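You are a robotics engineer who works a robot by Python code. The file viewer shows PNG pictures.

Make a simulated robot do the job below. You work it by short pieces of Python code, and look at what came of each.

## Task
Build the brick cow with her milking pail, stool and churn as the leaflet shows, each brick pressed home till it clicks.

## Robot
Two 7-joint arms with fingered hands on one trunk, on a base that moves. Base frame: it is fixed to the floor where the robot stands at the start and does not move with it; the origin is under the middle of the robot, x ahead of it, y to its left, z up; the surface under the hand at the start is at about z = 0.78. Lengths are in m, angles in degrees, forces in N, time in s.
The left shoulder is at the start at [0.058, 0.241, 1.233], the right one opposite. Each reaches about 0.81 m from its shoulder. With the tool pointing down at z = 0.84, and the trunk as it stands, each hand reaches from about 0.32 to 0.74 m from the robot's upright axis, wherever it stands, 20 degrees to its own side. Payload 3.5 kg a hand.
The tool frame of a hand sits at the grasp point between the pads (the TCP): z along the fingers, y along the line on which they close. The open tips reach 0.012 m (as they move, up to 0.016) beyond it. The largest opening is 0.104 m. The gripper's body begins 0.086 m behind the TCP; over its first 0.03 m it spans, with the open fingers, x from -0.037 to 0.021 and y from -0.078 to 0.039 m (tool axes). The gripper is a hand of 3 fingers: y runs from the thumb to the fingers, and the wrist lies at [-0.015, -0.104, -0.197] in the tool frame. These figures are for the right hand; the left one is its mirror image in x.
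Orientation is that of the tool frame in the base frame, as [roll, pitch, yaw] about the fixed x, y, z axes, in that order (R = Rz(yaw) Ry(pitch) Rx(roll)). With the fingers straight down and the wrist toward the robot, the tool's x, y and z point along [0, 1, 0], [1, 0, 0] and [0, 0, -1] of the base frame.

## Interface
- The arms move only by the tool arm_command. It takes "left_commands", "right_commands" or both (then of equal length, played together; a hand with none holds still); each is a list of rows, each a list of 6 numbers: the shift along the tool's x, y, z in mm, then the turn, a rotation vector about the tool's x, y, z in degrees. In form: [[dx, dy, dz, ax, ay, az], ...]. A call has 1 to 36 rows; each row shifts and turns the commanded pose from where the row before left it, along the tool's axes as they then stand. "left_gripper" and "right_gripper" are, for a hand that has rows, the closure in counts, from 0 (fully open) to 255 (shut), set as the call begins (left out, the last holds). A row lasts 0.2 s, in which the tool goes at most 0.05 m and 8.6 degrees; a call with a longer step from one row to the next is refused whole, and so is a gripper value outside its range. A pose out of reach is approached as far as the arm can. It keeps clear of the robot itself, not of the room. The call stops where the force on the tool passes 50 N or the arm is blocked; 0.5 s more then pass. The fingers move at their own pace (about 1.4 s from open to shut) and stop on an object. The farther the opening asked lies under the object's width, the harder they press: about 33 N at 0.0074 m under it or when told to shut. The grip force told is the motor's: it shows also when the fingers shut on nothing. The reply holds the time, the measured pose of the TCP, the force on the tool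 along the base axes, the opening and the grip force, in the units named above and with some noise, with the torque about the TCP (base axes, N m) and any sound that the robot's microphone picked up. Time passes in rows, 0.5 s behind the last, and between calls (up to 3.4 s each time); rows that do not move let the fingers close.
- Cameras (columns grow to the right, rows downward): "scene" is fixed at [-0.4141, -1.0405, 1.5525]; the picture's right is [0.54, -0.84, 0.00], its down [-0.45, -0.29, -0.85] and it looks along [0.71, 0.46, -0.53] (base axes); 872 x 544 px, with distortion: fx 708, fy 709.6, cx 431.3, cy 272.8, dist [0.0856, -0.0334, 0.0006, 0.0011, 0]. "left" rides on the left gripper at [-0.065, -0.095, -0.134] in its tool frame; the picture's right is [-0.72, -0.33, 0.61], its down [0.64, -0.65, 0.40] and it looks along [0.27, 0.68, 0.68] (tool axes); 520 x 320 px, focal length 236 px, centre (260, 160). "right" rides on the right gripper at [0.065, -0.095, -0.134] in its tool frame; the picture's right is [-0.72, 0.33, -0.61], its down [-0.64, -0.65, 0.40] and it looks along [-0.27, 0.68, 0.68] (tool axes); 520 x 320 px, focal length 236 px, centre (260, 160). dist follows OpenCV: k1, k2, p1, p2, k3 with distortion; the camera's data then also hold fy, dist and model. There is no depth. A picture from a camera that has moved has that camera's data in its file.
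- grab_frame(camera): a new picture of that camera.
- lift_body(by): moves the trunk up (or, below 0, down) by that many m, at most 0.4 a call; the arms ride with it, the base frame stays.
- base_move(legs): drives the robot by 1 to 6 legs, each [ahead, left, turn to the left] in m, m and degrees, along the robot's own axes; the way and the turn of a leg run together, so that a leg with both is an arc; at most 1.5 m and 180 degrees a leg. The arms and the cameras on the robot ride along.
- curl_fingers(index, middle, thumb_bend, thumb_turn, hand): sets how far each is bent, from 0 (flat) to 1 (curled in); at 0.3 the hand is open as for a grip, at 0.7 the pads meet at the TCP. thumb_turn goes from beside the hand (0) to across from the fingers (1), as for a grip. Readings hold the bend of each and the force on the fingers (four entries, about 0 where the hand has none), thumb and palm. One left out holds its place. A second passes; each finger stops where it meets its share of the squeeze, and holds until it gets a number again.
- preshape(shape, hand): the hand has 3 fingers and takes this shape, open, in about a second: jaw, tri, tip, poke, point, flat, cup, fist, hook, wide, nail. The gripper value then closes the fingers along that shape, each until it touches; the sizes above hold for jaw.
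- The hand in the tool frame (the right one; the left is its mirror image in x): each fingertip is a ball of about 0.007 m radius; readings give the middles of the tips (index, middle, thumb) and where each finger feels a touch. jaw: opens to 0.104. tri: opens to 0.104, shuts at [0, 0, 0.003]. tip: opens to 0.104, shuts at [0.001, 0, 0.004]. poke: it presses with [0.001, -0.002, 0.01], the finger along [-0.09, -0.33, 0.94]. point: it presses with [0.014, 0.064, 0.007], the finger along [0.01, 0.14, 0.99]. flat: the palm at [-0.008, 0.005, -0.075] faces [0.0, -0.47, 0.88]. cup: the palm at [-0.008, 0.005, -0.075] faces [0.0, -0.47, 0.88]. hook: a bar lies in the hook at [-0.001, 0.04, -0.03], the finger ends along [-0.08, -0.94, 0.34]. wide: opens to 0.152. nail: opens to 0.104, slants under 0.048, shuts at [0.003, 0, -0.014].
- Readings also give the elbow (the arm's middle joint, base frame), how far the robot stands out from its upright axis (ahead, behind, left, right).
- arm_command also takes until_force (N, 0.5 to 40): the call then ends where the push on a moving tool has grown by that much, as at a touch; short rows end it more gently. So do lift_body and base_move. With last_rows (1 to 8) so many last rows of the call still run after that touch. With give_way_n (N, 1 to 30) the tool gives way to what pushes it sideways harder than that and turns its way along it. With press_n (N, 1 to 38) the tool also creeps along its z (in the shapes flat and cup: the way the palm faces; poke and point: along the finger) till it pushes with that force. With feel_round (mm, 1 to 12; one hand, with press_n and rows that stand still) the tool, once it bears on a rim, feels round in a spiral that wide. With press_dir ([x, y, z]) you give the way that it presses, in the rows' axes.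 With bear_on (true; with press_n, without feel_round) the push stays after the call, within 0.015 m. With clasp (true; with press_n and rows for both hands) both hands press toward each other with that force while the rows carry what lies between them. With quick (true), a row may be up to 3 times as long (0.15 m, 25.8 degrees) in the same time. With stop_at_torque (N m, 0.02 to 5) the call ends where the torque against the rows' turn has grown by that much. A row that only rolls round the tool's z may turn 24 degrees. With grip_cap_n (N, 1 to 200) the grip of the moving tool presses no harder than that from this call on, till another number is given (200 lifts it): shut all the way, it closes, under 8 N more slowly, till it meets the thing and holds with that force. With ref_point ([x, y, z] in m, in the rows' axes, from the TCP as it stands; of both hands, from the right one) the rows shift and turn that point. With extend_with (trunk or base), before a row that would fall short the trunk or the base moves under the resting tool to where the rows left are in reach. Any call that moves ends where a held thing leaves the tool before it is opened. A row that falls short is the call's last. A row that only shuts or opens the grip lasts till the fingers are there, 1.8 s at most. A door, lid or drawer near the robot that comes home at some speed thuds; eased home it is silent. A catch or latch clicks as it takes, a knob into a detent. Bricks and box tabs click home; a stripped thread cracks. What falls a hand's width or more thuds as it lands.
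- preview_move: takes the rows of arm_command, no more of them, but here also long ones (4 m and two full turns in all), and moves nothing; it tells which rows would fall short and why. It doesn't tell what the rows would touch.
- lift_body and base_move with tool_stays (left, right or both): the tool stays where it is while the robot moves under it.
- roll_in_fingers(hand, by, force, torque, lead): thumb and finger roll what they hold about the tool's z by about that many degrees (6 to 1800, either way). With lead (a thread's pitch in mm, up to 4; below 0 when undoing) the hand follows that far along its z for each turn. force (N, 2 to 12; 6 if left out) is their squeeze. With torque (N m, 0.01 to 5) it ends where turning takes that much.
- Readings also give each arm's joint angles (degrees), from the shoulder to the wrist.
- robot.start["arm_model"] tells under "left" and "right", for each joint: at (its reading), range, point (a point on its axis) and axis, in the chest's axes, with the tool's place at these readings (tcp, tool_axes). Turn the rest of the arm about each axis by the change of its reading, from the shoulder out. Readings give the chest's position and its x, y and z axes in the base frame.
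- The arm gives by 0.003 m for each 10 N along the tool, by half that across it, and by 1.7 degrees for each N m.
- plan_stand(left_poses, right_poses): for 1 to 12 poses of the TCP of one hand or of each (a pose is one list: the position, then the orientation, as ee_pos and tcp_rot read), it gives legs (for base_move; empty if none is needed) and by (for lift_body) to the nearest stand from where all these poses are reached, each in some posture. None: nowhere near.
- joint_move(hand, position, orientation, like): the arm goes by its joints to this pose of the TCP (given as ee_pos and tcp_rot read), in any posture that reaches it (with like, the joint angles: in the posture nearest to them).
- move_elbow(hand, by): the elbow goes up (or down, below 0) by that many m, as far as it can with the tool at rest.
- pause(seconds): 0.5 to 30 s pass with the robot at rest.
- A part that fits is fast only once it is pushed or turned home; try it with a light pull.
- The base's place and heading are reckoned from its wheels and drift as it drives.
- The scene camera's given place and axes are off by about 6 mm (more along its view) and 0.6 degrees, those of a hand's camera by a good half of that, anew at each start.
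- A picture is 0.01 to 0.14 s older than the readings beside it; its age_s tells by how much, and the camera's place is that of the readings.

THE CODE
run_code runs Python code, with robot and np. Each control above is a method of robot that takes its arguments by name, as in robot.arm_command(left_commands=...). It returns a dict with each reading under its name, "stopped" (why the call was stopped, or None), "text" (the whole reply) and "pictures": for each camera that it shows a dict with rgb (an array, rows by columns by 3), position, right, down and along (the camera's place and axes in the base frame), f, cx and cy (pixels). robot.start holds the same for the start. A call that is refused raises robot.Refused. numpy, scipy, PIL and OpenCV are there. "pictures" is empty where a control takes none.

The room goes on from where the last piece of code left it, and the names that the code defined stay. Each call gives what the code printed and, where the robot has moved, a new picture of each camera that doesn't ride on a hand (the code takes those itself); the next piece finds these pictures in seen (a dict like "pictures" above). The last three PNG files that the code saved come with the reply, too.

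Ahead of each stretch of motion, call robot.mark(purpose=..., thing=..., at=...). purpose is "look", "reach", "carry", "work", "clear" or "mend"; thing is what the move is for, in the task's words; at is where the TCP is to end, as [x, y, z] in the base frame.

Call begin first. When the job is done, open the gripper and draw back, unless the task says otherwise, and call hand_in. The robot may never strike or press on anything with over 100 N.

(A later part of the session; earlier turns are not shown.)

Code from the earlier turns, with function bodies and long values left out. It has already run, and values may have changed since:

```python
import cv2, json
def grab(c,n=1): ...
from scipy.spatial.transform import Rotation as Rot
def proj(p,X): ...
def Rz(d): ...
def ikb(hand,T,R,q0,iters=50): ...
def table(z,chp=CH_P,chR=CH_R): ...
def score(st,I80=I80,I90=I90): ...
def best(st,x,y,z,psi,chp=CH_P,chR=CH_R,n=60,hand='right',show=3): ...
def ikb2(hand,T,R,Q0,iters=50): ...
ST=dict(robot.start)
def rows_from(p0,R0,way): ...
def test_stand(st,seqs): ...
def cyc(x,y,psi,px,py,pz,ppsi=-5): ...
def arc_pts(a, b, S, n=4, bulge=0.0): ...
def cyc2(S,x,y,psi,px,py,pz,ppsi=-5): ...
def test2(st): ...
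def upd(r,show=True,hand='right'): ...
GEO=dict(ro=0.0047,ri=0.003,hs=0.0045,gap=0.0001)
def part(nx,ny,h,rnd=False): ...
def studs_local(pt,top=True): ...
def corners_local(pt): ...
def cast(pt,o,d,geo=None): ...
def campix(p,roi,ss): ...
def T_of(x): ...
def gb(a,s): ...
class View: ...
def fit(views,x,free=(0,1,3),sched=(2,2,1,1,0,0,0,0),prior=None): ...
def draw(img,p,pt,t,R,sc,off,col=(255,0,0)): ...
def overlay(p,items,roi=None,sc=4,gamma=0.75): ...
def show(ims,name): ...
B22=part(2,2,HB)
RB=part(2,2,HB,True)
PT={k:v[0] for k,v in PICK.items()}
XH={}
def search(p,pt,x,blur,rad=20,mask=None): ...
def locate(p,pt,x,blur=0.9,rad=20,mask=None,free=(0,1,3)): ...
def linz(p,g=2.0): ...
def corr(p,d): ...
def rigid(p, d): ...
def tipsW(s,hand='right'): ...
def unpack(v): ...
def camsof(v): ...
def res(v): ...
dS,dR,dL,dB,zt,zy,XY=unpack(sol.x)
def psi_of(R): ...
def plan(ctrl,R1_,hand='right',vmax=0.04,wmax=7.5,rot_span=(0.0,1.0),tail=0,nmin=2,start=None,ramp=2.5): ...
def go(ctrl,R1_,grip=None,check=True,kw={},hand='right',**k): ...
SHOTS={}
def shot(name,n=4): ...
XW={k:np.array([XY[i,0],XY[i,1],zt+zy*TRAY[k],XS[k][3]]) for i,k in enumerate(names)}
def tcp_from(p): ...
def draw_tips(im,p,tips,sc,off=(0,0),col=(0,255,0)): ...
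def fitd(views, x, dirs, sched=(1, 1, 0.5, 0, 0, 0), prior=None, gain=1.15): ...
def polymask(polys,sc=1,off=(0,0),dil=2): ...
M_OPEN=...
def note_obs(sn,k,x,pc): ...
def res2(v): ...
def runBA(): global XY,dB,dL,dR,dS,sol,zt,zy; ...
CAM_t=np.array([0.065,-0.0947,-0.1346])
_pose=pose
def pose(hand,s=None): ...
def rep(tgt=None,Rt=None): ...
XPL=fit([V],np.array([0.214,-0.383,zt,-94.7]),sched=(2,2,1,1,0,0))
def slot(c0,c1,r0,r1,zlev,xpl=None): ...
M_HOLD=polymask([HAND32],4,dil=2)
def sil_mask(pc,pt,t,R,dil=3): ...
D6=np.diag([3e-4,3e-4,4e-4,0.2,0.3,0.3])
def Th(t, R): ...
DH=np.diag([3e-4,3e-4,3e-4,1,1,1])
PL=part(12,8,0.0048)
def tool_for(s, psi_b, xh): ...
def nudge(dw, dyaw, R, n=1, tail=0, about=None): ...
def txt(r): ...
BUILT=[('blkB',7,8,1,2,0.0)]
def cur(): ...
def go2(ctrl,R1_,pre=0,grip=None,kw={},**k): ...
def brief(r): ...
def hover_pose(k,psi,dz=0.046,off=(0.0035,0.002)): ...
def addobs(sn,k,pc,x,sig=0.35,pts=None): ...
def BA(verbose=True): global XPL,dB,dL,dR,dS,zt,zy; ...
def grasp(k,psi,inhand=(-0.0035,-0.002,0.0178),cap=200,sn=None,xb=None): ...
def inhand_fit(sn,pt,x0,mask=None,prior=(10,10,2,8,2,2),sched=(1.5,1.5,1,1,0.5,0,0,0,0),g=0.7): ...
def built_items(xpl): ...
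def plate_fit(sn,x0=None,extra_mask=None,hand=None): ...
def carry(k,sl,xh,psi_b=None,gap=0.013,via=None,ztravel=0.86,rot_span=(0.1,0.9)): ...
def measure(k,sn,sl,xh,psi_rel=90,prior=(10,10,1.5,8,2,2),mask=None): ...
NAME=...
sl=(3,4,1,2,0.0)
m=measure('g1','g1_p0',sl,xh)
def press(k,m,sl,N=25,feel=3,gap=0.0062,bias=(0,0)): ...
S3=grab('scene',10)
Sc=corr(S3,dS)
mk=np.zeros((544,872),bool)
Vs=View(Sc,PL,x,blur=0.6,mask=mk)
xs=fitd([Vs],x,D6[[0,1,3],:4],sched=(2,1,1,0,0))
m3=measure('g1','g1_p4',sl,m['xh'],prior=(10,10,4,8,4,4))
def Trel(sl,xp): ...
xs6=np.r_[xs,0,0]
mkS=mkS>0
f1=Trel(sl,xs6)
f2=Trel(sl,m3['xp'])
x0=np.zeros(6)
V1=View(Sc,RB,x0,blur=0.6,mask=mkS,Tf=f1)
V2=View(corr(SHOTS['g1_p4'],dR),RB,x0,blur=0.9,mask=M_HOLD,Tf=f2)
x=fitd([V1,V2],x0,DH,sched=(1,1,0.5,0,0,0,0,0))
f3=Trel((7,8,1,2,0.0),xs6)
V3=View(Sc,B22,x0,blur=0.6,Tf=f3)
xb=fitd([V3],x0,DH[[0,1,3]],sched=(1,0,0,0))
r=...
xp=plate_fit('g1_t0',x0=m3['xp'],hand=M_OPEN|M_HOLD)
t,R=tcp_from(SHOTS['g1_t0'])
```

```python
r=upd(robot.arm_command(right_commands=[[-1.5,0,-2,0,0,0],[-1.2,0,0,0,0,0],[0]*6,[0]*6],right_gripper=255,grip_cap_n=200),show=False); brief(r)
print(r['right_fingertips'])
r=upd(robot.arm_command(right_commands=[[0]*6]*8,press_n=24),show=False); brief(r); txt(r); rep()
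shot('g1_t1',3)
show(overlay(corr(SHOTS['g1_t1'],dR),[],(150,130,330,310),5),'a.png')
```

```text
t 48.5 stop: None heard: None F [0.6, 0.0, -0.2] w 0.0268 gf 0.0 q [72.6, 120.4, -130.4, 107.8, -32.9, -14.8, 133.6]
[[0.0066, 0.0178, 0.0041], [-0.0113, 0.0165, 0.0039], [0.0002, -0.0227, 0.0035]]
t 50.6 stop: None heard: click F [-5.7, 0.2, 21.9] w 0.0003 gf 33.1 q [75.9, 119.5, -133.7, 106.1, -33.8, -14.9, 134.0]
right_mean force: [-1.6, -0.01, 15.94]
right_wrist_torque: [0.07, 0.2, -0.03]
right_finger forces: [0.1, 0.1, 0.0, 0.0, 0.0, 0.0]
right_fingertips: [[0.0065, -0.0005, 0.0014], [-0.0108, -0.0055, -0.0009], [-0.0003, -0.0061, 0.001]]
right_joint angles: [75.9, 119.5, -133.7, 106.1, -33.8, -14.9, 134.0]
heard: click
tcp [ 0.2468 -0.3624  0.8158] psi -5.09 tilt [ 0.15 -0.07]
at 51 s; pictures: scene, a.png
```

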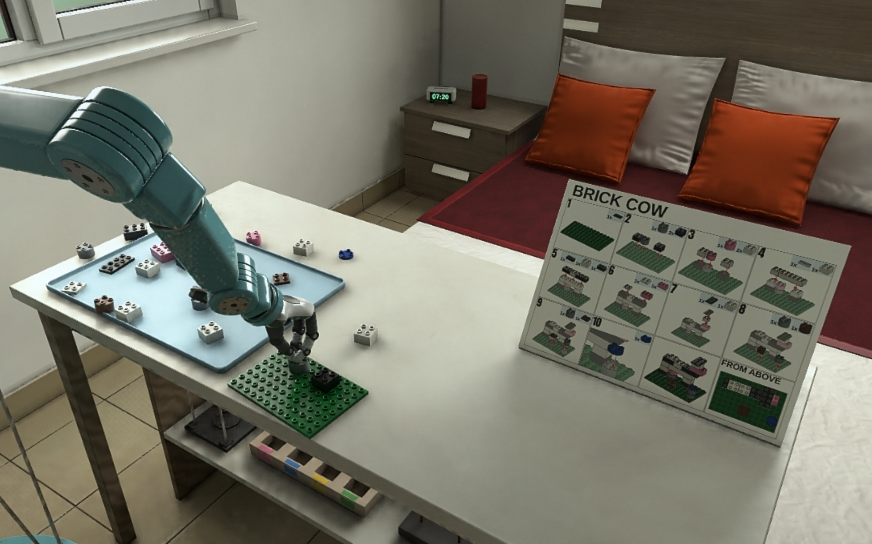

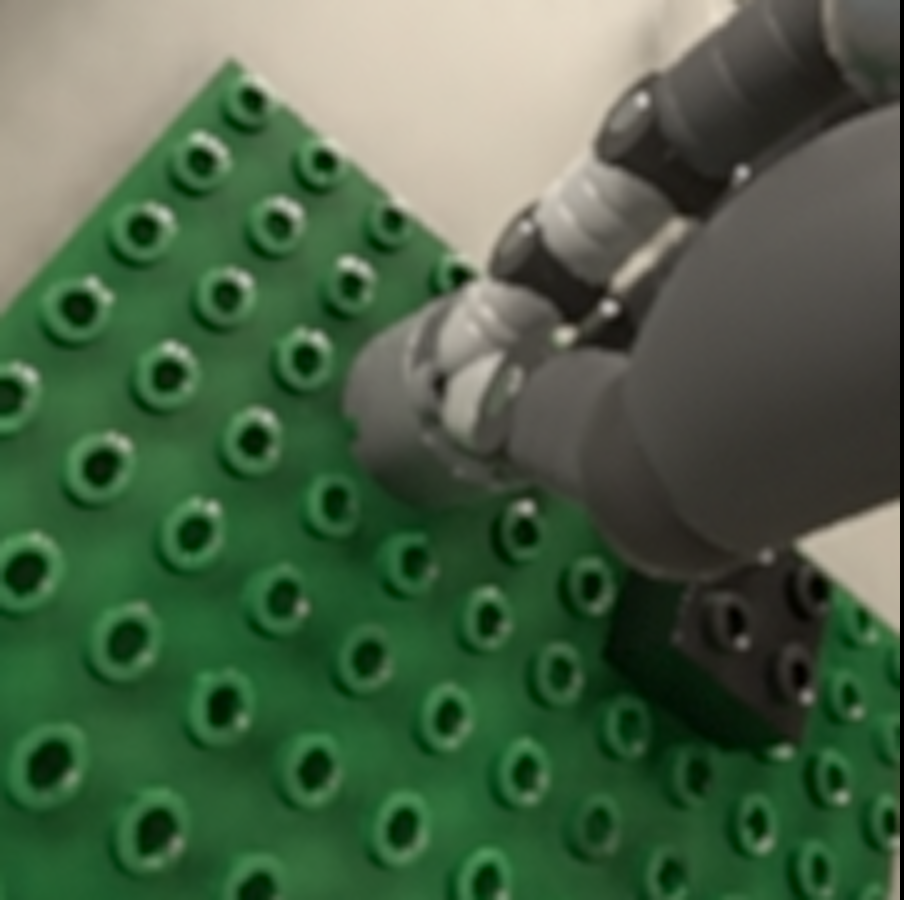

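```python
BUILT.append(('g1',3,4,1,2,0.0))
xp=plate_fit('g1_t1',x0=xp); XPL[[0,1,3]]=xp[[0,1,3]]
print(XW['blkA'],[round(XH[n,'blkA'][3],1) for n in('R1','L1')])
XW['blkA'][3]=41.5
t,_=cur(); tgt,Rg=hover_pose('blkA',41.5)
rows=plan([(t[0],t[1],0.87),(0.36,-0.30,0.89),(0.50,-0.05,0.89),(tgt[0]-0.01,tgt[1]-0.03,0.88),tgt],Rg)
print(len(rows),robot.preview_move(right_commands=rows)['text'])
g=tgt.copy(); g[2]=0.798
print(robot.plan_stand(right_poses=[list(tgt)+[180,0,131.5],list(g)+[180,0,131.5]])['text'])
rows=rows_from(*cur(),plan.way[1::3]+[(tgt,Rg),(g,Rg)])
print(robot.preview_move(right_commands=rows)['text'])
```

```text
g1_t1 plate [  0.2128  -0.3937   0.7797 -96.2549   0.001   -0.0156] q 0.69
[ 0.5673  0.2038  0.7803 42.8705] [np.float64(42.3), np.float64(40.1)]
20 right hand would fall short: row 20 (row 20: the arm is stretched; short by 0.006 m and 0.0 degrees; the last pose is in reach with the trunk moved by -0.1 m; with extend_with the robot looks for a place from which the rows are in reach)
right fingertips at the last pose, as now bent (base frame): [[0.562, 0.214, 0.837], [0.57, 0.198, 0.839], [0.562, 0.206, 0.837]]
legs: [[0.075, 0.0, 0.0]]
by: -0.1
right hand would fall short: row 7, 8, 9 (row 7: the arm is stretched; short by 0.005 m and 0.0 degrees; the last pose is in reach with the trunk moved by -0.1 m; with extend_with the robot looks for a place from which the rows are in reach)
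right fingertips at the last pose, as now bent (base frame): [[0.562, 0.214, 0.791], [0.57, 0.198, 0.793], [0.562, 0.206, 0.791]]
at 51 s; pictures: scene
```

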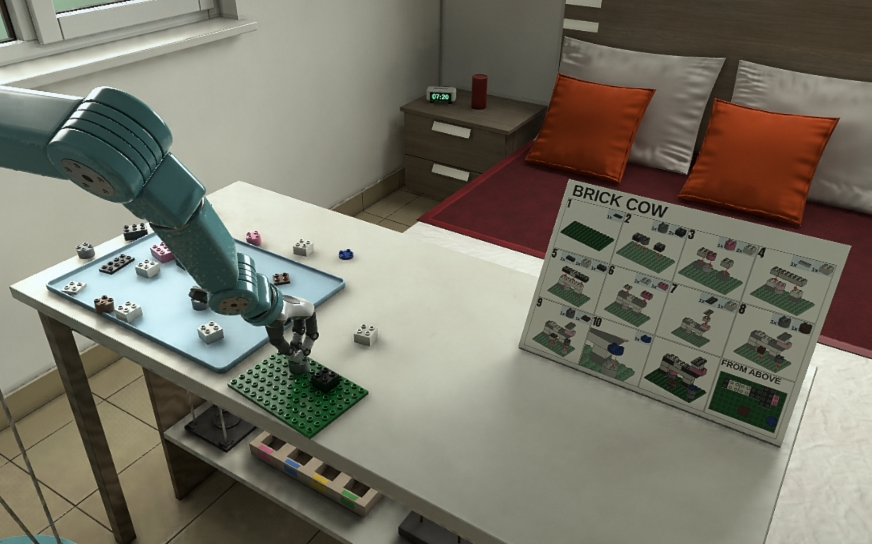

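```python
t,_=cur(); tgt,Rg=hover_pose('blkA',41.5); hi=tgt+[0,0,0.105]
robot.mark(purpose='reach',thing=NAME['blkA'],at=[float(tgt[0]),float(tgt[1]),0.798])
r=upd(robot.arm_command(right_commands=[[0,0,-4,0,0,0],[0,0,-8,0,0,0]]),show=False)
t,_=cur()
r=go2([(t[0],t[1],0.87),(0.38,-0.30,0.90),(0.52,-0.05,0.94),hi],Rg,grip=105); brief(r)
r=upd(robot.lift_body(by=-0.1),show=False); brief(r); print(r['left_ee_pos'],r['left_tcp_rot'],r['chest position'],r['chest axes'][0]); rep(tgt,Rg)
p=shot('blkA_h'); pc=corr(p,dR)
x,V=locate(pc,PT['blkA'],XW['blkA'],rad=8,mask=M_OPEN); print(x,XW['blkA'],V.q)
show(overlay(pc,[(PT['blkA'],x)],(130,130,330,310),5),'a.png')
```

```text
t 56.6 stop: None heard: None F [-0.4, 0.5, 0.5] w 0.0623 gf 0.1 q [71.5, 21.8, -39.5, 43.0, 47.2, -60.6, -4.2]
t 58.4 stop: None heard: None F [-0.3, 0.1, -0.1] w 0.0623 gf 0.1 q [65.3, 22.5, -24.4, 60.8, 35.9, -70.5, -2.5]
[0.2209, 0.3549, 0.8957] [-177.3, 0.3, 120.1] [-0.126, 0.1345, 1.1348] [0.8488, 0.4931, -0.1908]
tcp [0.5672 0.2083 0.8514] psi 41.35 tilt [0.06 0.02] err mm [0.7 0.6 6.9] rot err [ 0.02 -0.06 -0.15]
[ 0.5687  0.2029  0.7803 39.82  ] [ 0.5673  0.2038  0.7803 41.5   ] 0.8201392010018861
at 58 s; pictures: scene, a.png
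```

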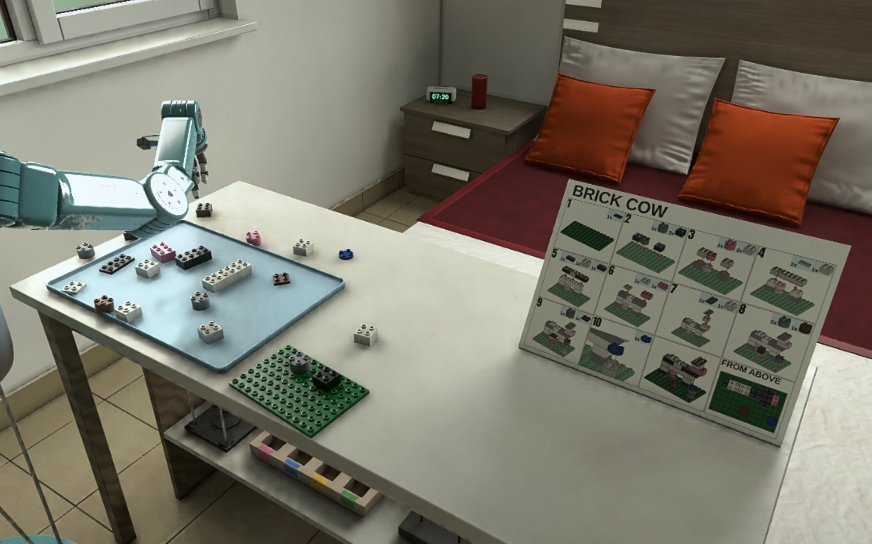

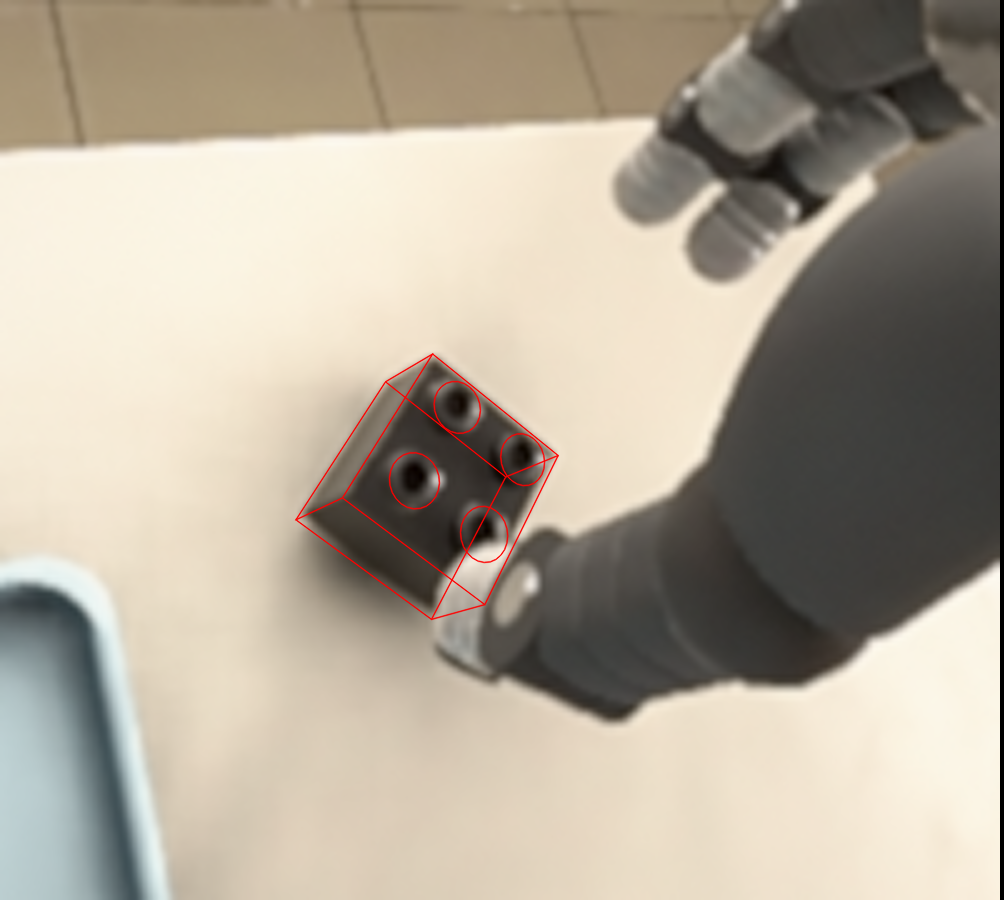

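```python
tg,Rg=grasp('blkA',40,inhand=(-0.0025,-0.002,0.0188),cap=200)
xh,im=inhand_fit('blkA_g1',B22,np.array([-0.0025,-0.0022,0.0188,0,0,0]))
robot.mark(purpose='carry',thing=NAME['blkA'],at=[0.25,-0.333,0.804])
r=upd(robot.lift_body(by=0.1),show=False); brief(r); rep()
shot('blkA_l',3); xh2,im2=inhand_fit('blkA_l',B22,xh)
Sx=grab('scene',6); Sc=corr(Sx,dS)
def scene_plate(Sc,mask=None):
    x0=np.r_[XPL,0,0]; mk=np.zeros((544,872),np.uint8)
    for pt,(t,R) in built_items(x0):
        c=np.vstack([corners_local(pt),corners_local(pt)[4:]+[0,0,GEO['hs']]])@R.T+t
        cv2.fillConvexPoly(mk,cv2.convexHull(np.int32(np.round(proj(Sc,c)))),1)
    mk=cv2.dilate(mk,np.ones((9,9),np.uint8))>0
    if mask is not None: mk|=mask
    V=View(Sc,PL,x0,blur=0.6,mask=mk); x=fitd([V],x0,D6[[0,1,3]],sched=(2,2,1,1,0,0)); print('scene plate',x[:4],round(V.q2,2)); return x
xs=scene_plate(Sc)
show([im,im2],'a.png'); show(overlay(Sc,[(a,b,(255,255,0)) for a,b in built_items(xs)],(270,335,360,405),12),'b.png')
```

```text
seen [ 0.5687  0.2029  0.7803 39.82  ] q 0.82
t 59.7 stop: None heard: None F [0.5, 0.1, -0.1] w 0.0623 gf 0.0 q [61.8, 21.0, -24.7, 55.6, 34.4, -62.9, -3.2]
tcp [0.5681 0.2056 0.7954] psi 39.88 tilt [-0.17 -0.05] err mm [-0.5 -0.6 -3.7] rot err [-0.05  0.17  0.06]
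t 61.6 stop: None heard: None F [0.0, -1.0, -0.4] w 0.024 gf 33.1 q [61.8, 21.0, -24.7, 55.7, 34.4, -62.9, -3.2]
  touch [[6.8, 11.6, 4.1], [-11.1, 13.3, 4.0], [-0.2, -18.3, 3.1]] ff [14.9, 7.2, 0.0, 0.1, 22.0, 0.0]
blkA_g1 in hand [-4.1 -0.6 18.5 -3.1 -0.4  0.1] q 0.86
t 63.4 stop: None heard: None F [-0.4, -0.2, 0.6] w 0.0195 gf 33.1 q [64.5, 13.4, -16.6, 37.0, 28.9, -57.1, -13.0]
  touch [[5.9, 13.3, 3.9], [-10.7, 14.0, 4.2], [-0.8, -18.2, 2.8]] ff [21.9, 10.7, 0.0, 0.0, 32.5, 0.0]
tcp [0.5686 0.2064 0.8959] psi 39.92 tilt [0.25 0.29]
blkA_l in hand [-4.2 -0.4 18.2 -2.6 -0.1 -0.1] q 0.92
scene plate [  0.2152  -0.3933   0.7803 -96.4139] 0.81
at 63 s; pictures: scene, a.png, b.png
```

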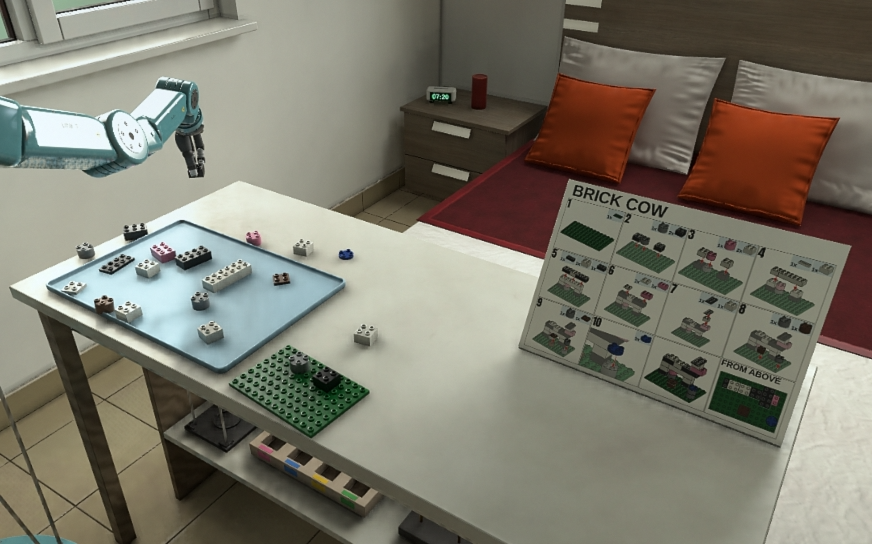

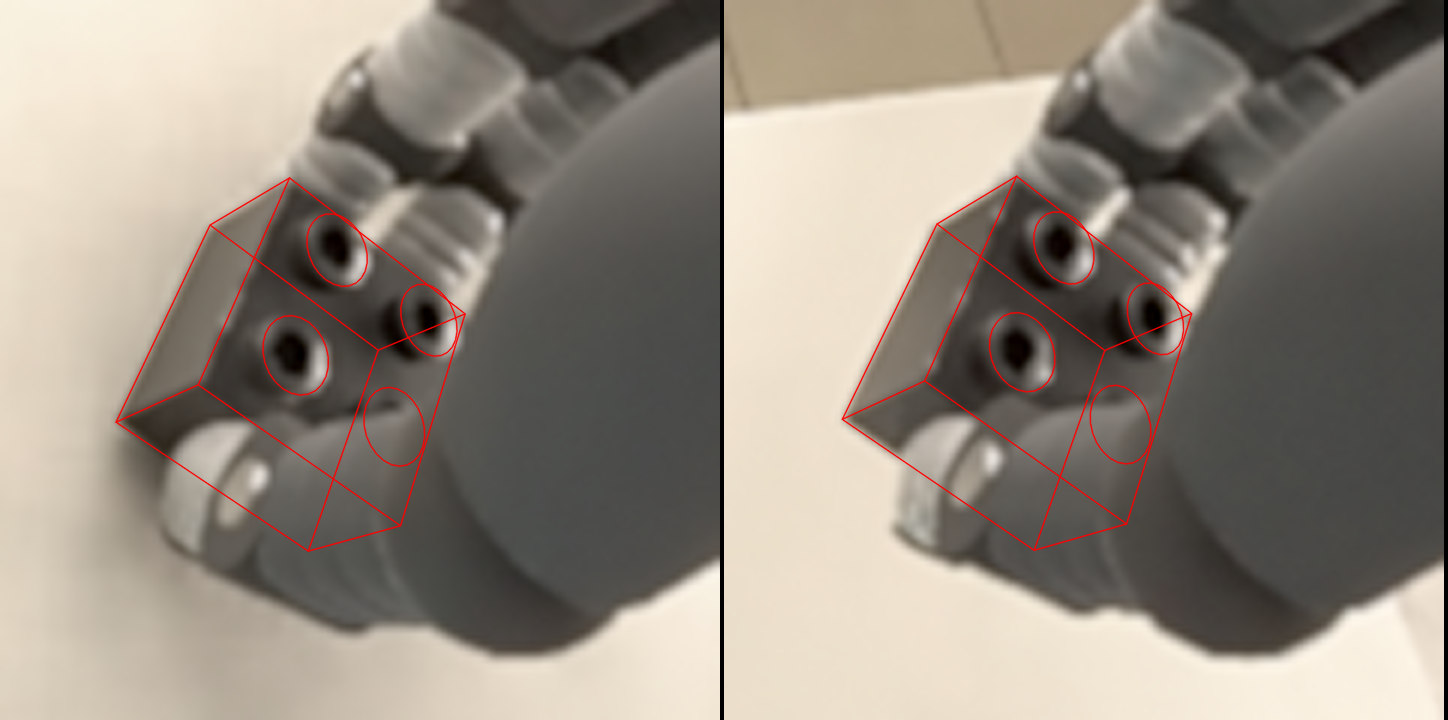

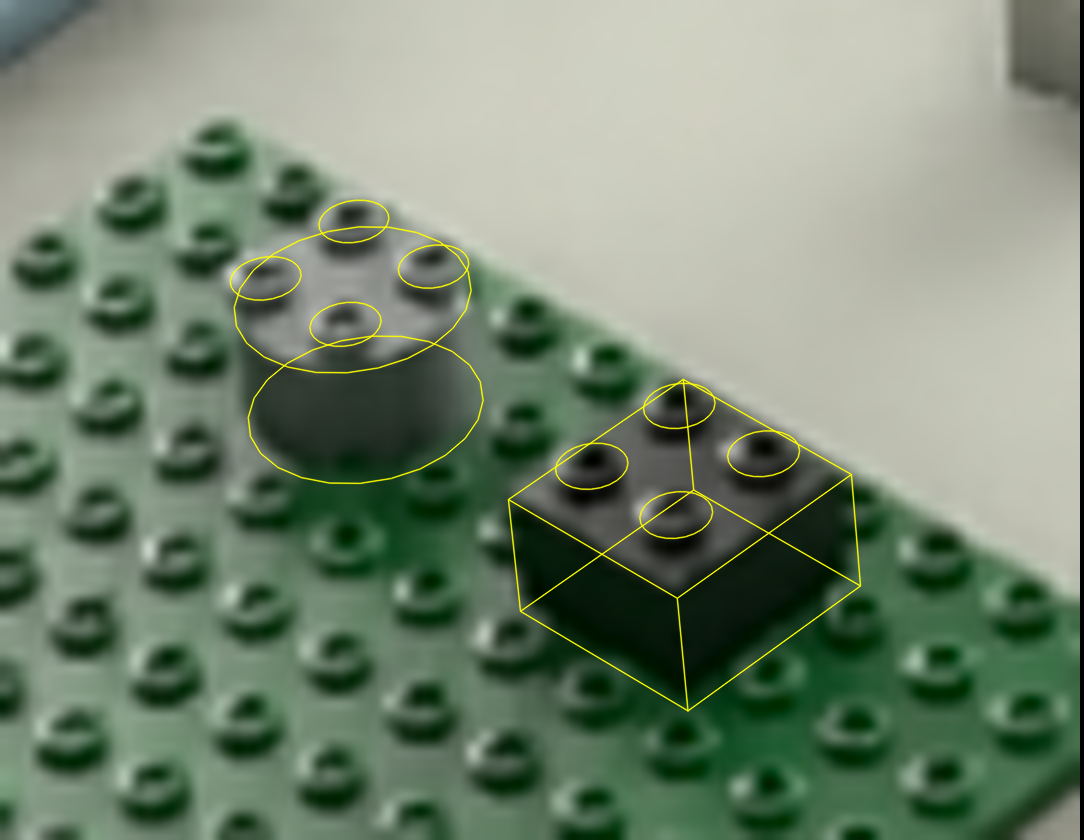

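```python
XPL[[0,1,3]]=[0.2135,-0.3935,-96.3]
class Trk:
    def reset(s): s.samples=[]; s.add()
    def add(s):
        t,R=tcp_from(grab('right')); t2,R2=_pose('right',ST); s.samples+=[(t,R,1.0),(t2,R2,1.0)]
    def move(s,rows):
        dist=0; out=[]
        for t,R,w in s.samples:
            t0=t.copy()
            out.append((t,R,w))
        t,R=s.get(); t1,R1_=t.copy(),R.copy()
        for row in rows:
            t1=t1+R1_@np.array(row[:3])/1000; R1_=R1_@Rot.from_rotvec(np.radians(row[3:])).as_matrix()
        W=sum(w for _,_,w in s.samples); d=np.linalg.norm(t1-t)
        W=1/(1/W+(0.1+d/0.25)**2)
        s.samples=[(t1,R1_,W)]
    def get(s):
        w=np.array([a[2] for a in s.samples])
        return (np.array([a[0] for a in s.samples])*w[:,None]).sum(0)/w.sum(),Rot.from_matrix([a[1] for a in s.samples]).mean(w).as_matrix()
TK=Trk(); TK.reset()
def cur(): return TK.get()
def arm(rows,**kw):
    r=upd(robot.arm_command(right_commands=rows,**kw),show=False)
    if r['stopped'] or 'press_n' in kw or 'extend_with' in kw: TK.reset()
    else:
        TK.move(rows); pred=TK.get()[0]; TK.add()
        arm.dev=[((a[0]-pred)*1000).round(1).tolist() for a in TK.samples[-2:]]
    return r
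def go2(ctrl,R1_,pre=0,grip=None,kw={},**k):
    rows=[[0.0]*6]*pre+plan(ctrl,R1_,**k)
    tx=robot.preview_move(right_commands=rows)['text']
    if not tx.startswith('every'): print('PREVIEW:',tx); raise RuntimeError('short')
    a=dict(kw)
    if grip is not None: a['right_gripper']=int(grip)
    r=arm(rows,**a); print('  rows',len(rows),'dev',arm.dev); return r
def inhand_fit(sn,pt,x0,mask=None,prior=(10,3,4,8,2,2),sched=(1.5,1.5,1,1,0.5,0,0,0,0),g=0.7):
    p=SHOTS[sn]; pc=corr(p,dR); t,R=tcp_from(p); f=Th(t,R); x0=np.array(x0,float)
    Vh=View(linz(pc,g),pt,x0,blur=0.9,mask=M_HOLD if mask is None else mask,Tf=f)
    # directions: two across the ray, one along it
    c=np.array(x0[:3])-[0,0,pt['h']]; rd=c-CAM_t; rd/=np.linalg.norm(rd); e1=np.cross(rd,[0,0,1]); e1/=np.linalg.norm(e1); e2=np.cross(rd,e1)
    D=np.zeros((5,6)); D[0,:3]=e1*3e-4; D[1,:3]=e2*3e-4; D[2,3]=1; D[3,4]=1; D[4,5]=1
    x=fitd([Vh],x0,D,sched=sched,prior=[15,15,8,prior[4],prior[5]])
    # slide along the ray to agree with the expected y and z
    wy,wz=1/prior[1]**2,1/prior[2]**2
    s=(wy*rd[1]*(x0[1]-x[1])+wz*rd[2]*(x0[2]-x[2]))/(wy*rd[1]**2+wz*rd[2]**2); x[:3]+=s*rd
    print(sn,'in hand',(x*[1e3,1e3,1e3,1,1,1]).round(1),'q',round(Vh.q,2))
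    return x,overlay(pc,[(pt,f(x))],(200,150,320,270),6,gamma=0.65)
xh=np.array([-0.003,-0.0022,0.0156,-2.6,0,0]); xh,_=inhand_fit('blkA_l',B22,xh); xh[4:]=0
sl=(1,2,1,2,0.0)
s=slot(*sl); tg,Rg=tool_for(s,XPL[3]+90,xh); tgt=tg+[0,0,0.014]+Rg@[0.002,0,0]+[0,0,0.014]
r=go2([(0.52,0.05,0.90),(0.42,-0.25,0.89),(tgt[0]+0.01,tgt[1],0.875),(tgt[0],tgt[1],tgt[2]+0.02),tgt],Rg,tail=1); brief(r); rep(tgt,Rg)
shot('blkA_p0',6)
m=measure('blkA','blkA_p0',sl,xh,prior=(10,3,3,8,2,2)); show(m['im'],'a.png')
```

```text
blkA_l in hand [-3.3 -2.  15.3 -2.1  0.7  0.2] q 0.93
  rows 20 dev [[1.0, -2.2, 3.4], [0.4, -1.4, 3.4]]
t 67.6 stop: None heard: None F [0.0, 0.0, 0.2] w 0.0196 gf 33.1 q [-33.8, 13.5, 60.9, 114.8, 44.1, -63.1, -5.2]
  touch [[6.7, 13.2, 3.6], [-11.7, 13.3, 3.7], [0.1, -18.6, 3.2]] ff [21.9, 10.8, 0.0, 0.1, 32.8, 0.1]
tcp [ 0.2557 -0.3302  0.8316] psi -8.30 tilt [-0.13 -0.14] err mm [ 0.6 -1.7  3.2] rot err [-0.14  0.13  0.14]
blkA_p0 in hand [-2.7 -2.5 15.7 -1.   0.4  0.1] q 0.72
blkA_p0 plate [  0.2145  -0.3934   0.7815 -96.1215   0.0194   0.1281] q 0.32
brick-slot mm [-0.1  0.1 29.7] yaw -1.2 slot in hand [-2.8 -2.4 45.4]
at 68 s; pictures: scene, a.png
```

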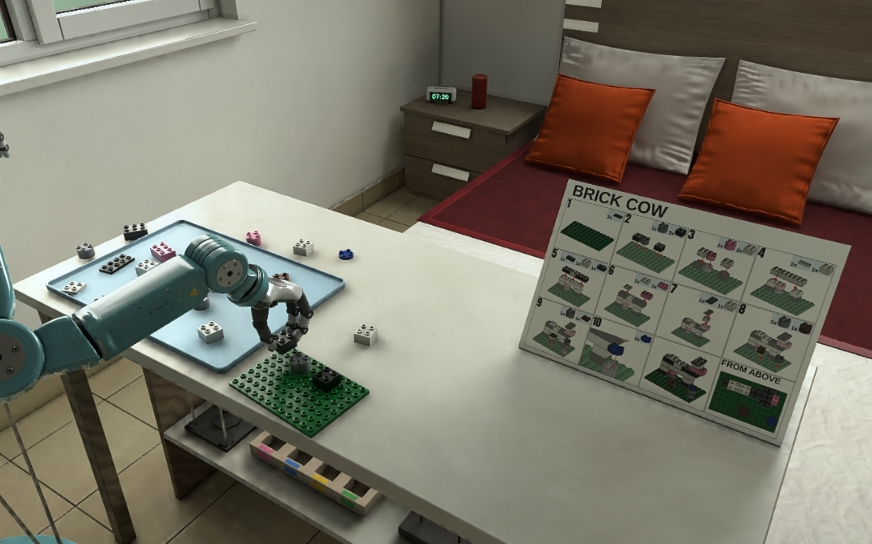

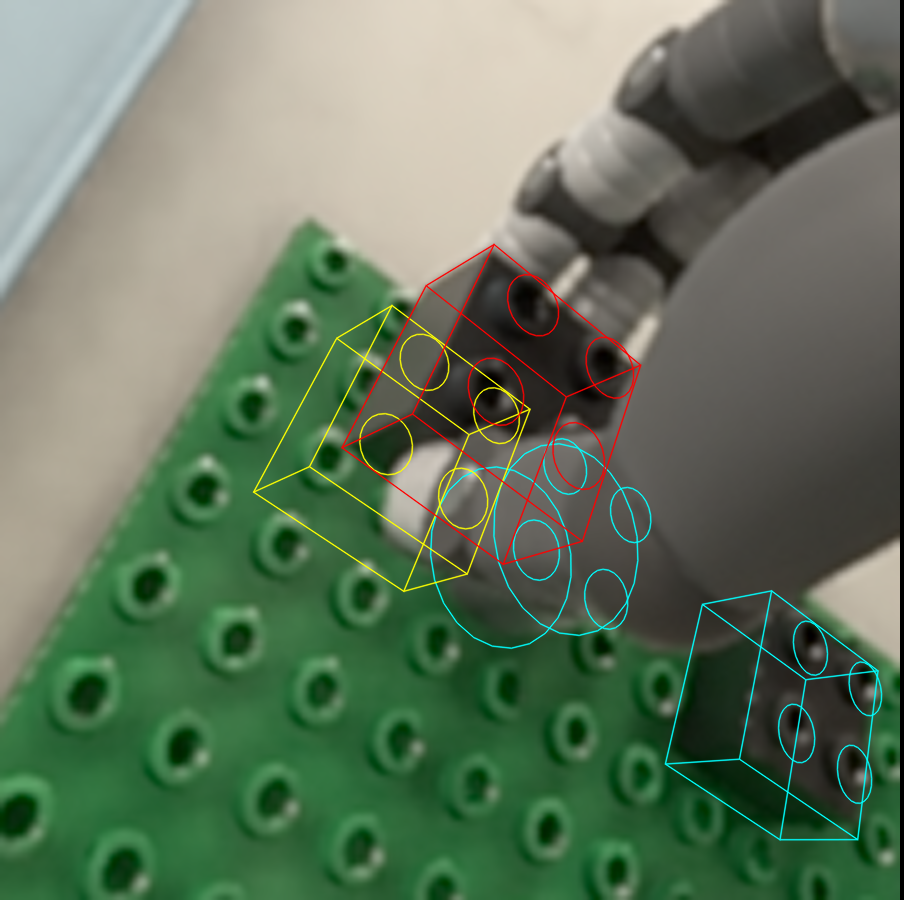

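```python
def lower(k,m,gap=0.007,bias=(0,0),tag='_p1'):
    R=m['R']; d=-m['d']+[0,0,gap]+R@np.array([bias[0],bias[1],0])
    robot.mark(purpose='carry',thing=NAME[k],at=[float(v) for v in m['t']-m['d']])
    n=int(np.ceil(abs(d[2])/0.009))+1; R1_=Rz(-m['dy'])@R; a=np.array(m['xh'][:3]); d=d+R@a-R1_@a
    way=[]
    for i in range(n):
        s=(i+1)/n; sz=s*s*(3-2*s)*0.5+0.5*s; sx=min(1,(i+1)/max(1,n//2))
        way.append((np.array([d[0]*sx,d[1]*sx,d[2]*sz]),Rz(-m['dy']*sx)@R))
    r=arm(rows_from(np.zeros(3),R,way)); brief(r); print('  dev',arm.dev)
    shot(k+tag,6); return r
lower('blkA',m,bias=(0.0007,0))
m=measure('blkA','blkA_p1',sl,m['xh']*[1,1,1,1,0,0],prior=(10,3,3,8,2,2))
show([m['im'],overlay(corr(SHOTS['blkA_p1'],dR),[(PL,m['xp'])],(0,60,330,320),3)],'a.png')
```

```text
t 68.7 stop: None heard: None F [0.3, -0.6, 0.3] w 0.0196 gf 33.3 q [-33.0, 13.1, 58.7, 111.1, 44.0, -59.5, -8.1]
  touch [[6.9, 11.7, 3.6], [-11.7, 13.3, 3.6], [-0.2, -18.0, 3.1]] ff [21.9, 10.8, 0.1, 0.0, 32.8, 0.0]
  dev [[0.5, 0.1, 0.7], [1.3, 0.1, -0.4]]
blkA_p1 in hand [-2.6 -2.3 15.5 -1.3 -0.5 -0.2] q 0.74
blkA_p1 plate [  0.215   -0.3926   0.7819 -96.2106  -0.1224   0.1776] q 0.43
brick-slot mm [0.1 0.6 7.2] yaw 0.2 slot in hand [-3.2 -2.1 22.8]
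at 69 s; pictures: scene, a.png
```

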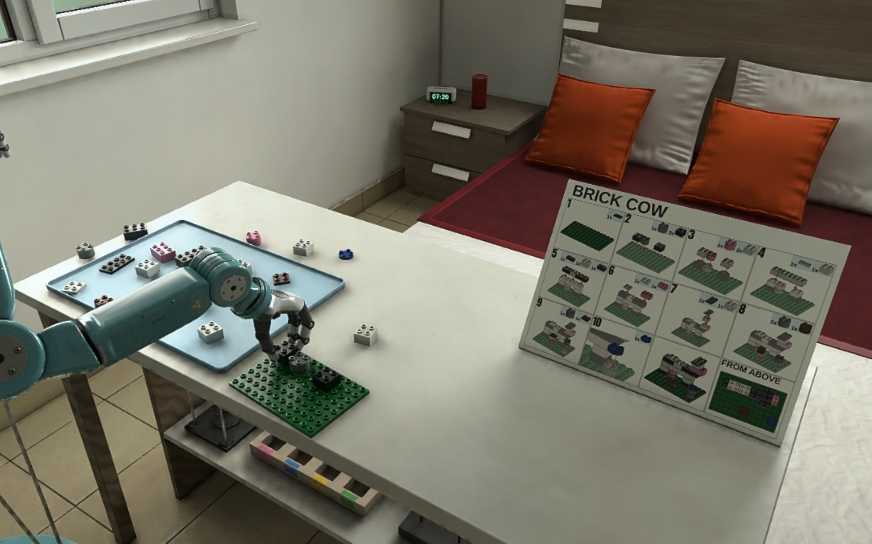

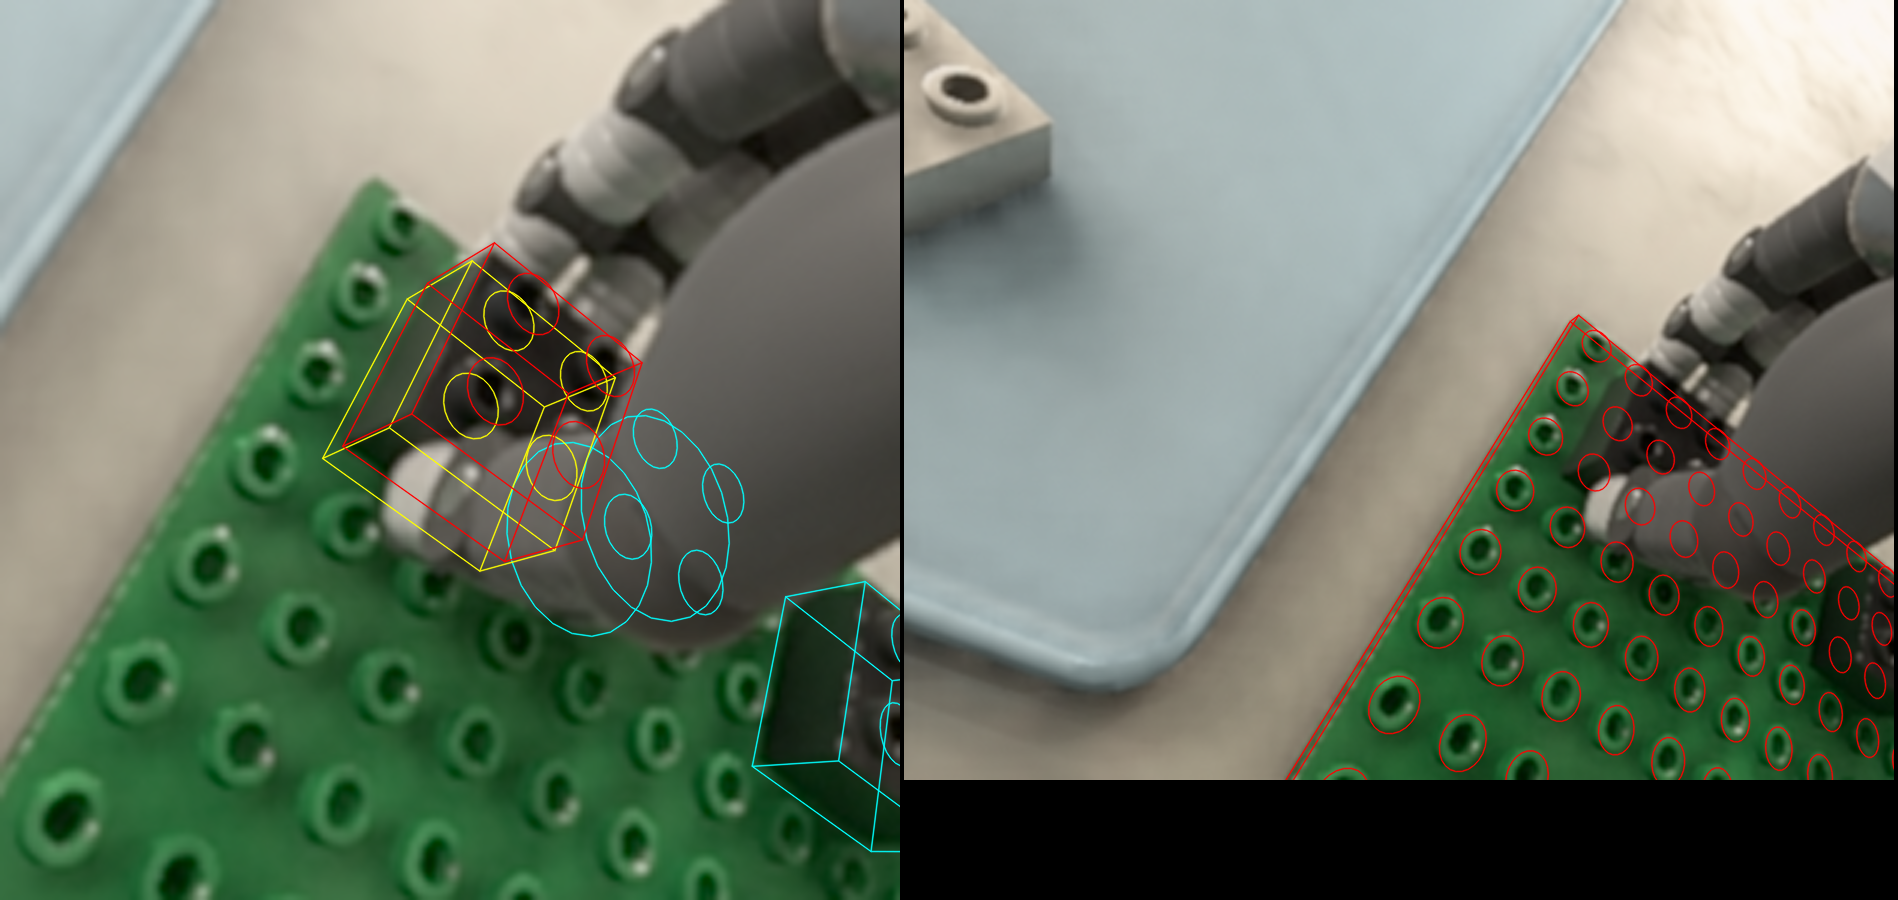

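```python
def push(k,m,N=22,n=6,bias=(0,0),tag='_p2'):
    R=m['R']; d=-m['d']*[1,1,0]+R@np.array([bias[0],bias[1],0])
    robot.mark(purpose='work',thing=NAME[k],at=[float(v) for v in m['t']-m['d']])
    rows=nudge(d,-m['dy'],R,about=m['xh'][:3])+[[0]*6]*(n-1)
    r=arm(rows,press_n=N); brief(r); print('  meanF',r.get('right_mean force'),'torque',r['right_wrist_torque']); rep()
    shot(k+tag,6); return r
r=push('blkA',m,bias=(0.0002,0))
m2=measure('blkA','blkA_p2',sl,m['xh']*[1,1,1,1,0,0],prior=(10,3,6,8,2,2)); show(m2['im'],'a.png')
```

```text
t 70.3 stop: None heard: None F [-3.5, 0.8, 20.9] w 0.0198 gf 33.0 q [-32.7, 13.0, 58.3, 109.9, 43.9, -58.0, -9.0]
  touch [[6.1, 12.0, 3.9], [-11.1, 13.4, 4.0], [-0.1, -19.0, 3.4]] ff [22.6, 10.6, 0.0, 0.0, 36.5, 0.0]
  meanF [-3.69, 0.62, 18.89] torque [0.04, 0.06, 0.02]
tcp [ 0.2577 -0.3302  0.806 ] psi -7.18 tilt [ 0.37 -0.46]
blkA_p2 in hand [-3.2 -2.3 15.5 -1.4 -0.5  0.6] q 0.75
blkA_p2 plate [  0.2145  -0.3925   0.7835 -96.1622  -0.0147   0.0608] q 0.35
brick-slot mm [ 1.3 -0.4  3.1] yaw 0.3 slot in hand [-2.8 -3.5 18.6]
at 70 s; pictures: scene, a.png
```

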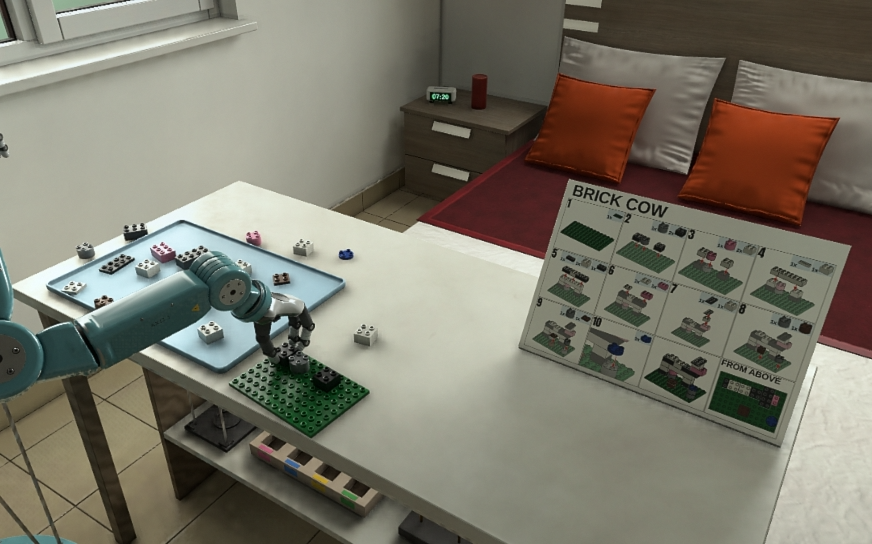

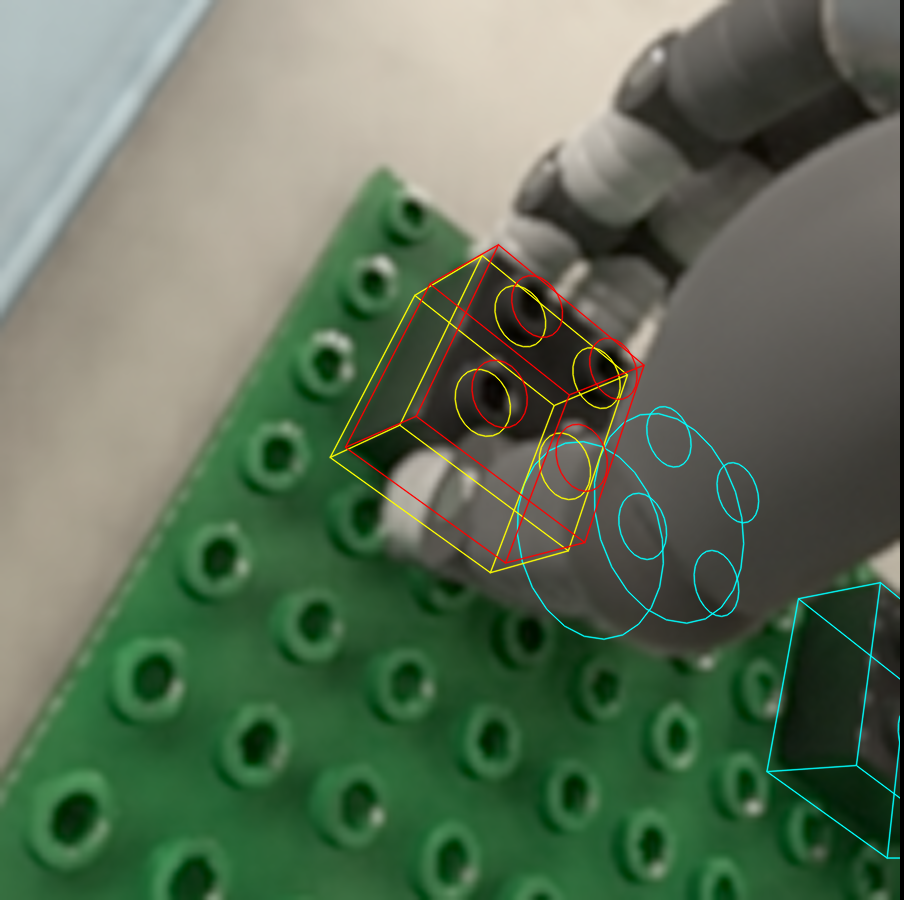

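```python
def hand_mask_scene(Sc,dil=0):
    # rough capsules for the fingers in the scene picture
    t,R=cur(); tips=np.array(ST['right_fingertips']); mk=np.zeros((544,872),np.uint8)
    chains=[[tips[2]+[0,0,0.002],tips[2]+[0,-0.008,-0.016],[-0.002,-0.045,-0.05],[-0.005,-0.05,-0.09]]]
    for i in(0,1): chains.append([tips[i],tips[i]+[0,0.014,-0.018],[tips[i][0],0.043,-0.045],[tips[i][0],0.025,-0.09]])
    chains.append([[-0.008,0.02,-0.09],[-0.01,-0.05,-0.11],[-0.015,-0.104,-0.197]])
    for j,ch in enumerate(chains):
        uv=np.int32(np.round(proj(Sc,np.array(ch)@R.T+t)))
        for i in range(len(uv)-1): cv2.line(mk,tuple(map(int,uv[i])),tuple(map(int,uv[i+1])),1,(9,12,15)[i]+2*dil if j<3 else 44)
    return mk>0,chains
def tri(k,sl,m,sn,x0=None,roi=None):
    Sc=corr(grab('scene',8),dS); hm,_=hand_mask_scene(Sc,2); xs=scene_plate(Sc,hm); hm,_=hand_mask_scene(Sc,0)
    f1=Trel(sl,xs); f2=Trel(sl,m['xp'])
    if x0 is None:
        Rp=f2(np.zeros(6))[1]; x0=np.r_[Rp.T@m['d'],m['dy'],0,0]
    V1=View(linz(Sc,0.7),PT[k],x0,blur=0.6,mask=hm,Tf=f1); V2=View(linz(corr(SHOTS[sn],dR),0.7),PT[k],x0,blur=0.9,mask=M_HOLD,Tf=f2)
    x=fitd([V1,V2],x0,DH,sched=(1,1,0.5,0,0,0,0,0),prior=[20,20,20,10,4,4]); print('tri (plate axes: x right, y away)',(x*[1e3,1e3,1e3,1,1,1]).round(1),round(V1.q,2),round(V2.q,2))
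    u,v=proj(Sc,f1(x)[0])[0].astype(int)
    return x,overlay(Sc,[(PT[k],f1(np.zeros(6)),(255,255,0)),(PT[k],f1(x))],(u-35,v-45,u+45,v+30),11,gamma=0.6),overlay(Sc,[],(u-35,v-45,u+45,v+30),11,gamma=0.6)
x,a,b=tri('blkA',sl,m2,'blkA_p2'); show([a,b],'a.png')
```

```text
scene plate [  0.2152  -0.3935   0.7803 -96.4951] 0.71
tri (plate axes: x right, y away) [-0.4  0.3  4.8  0.2  1.4  0.1] 0.61 0.74
at 70 s; pictures: a.png
```

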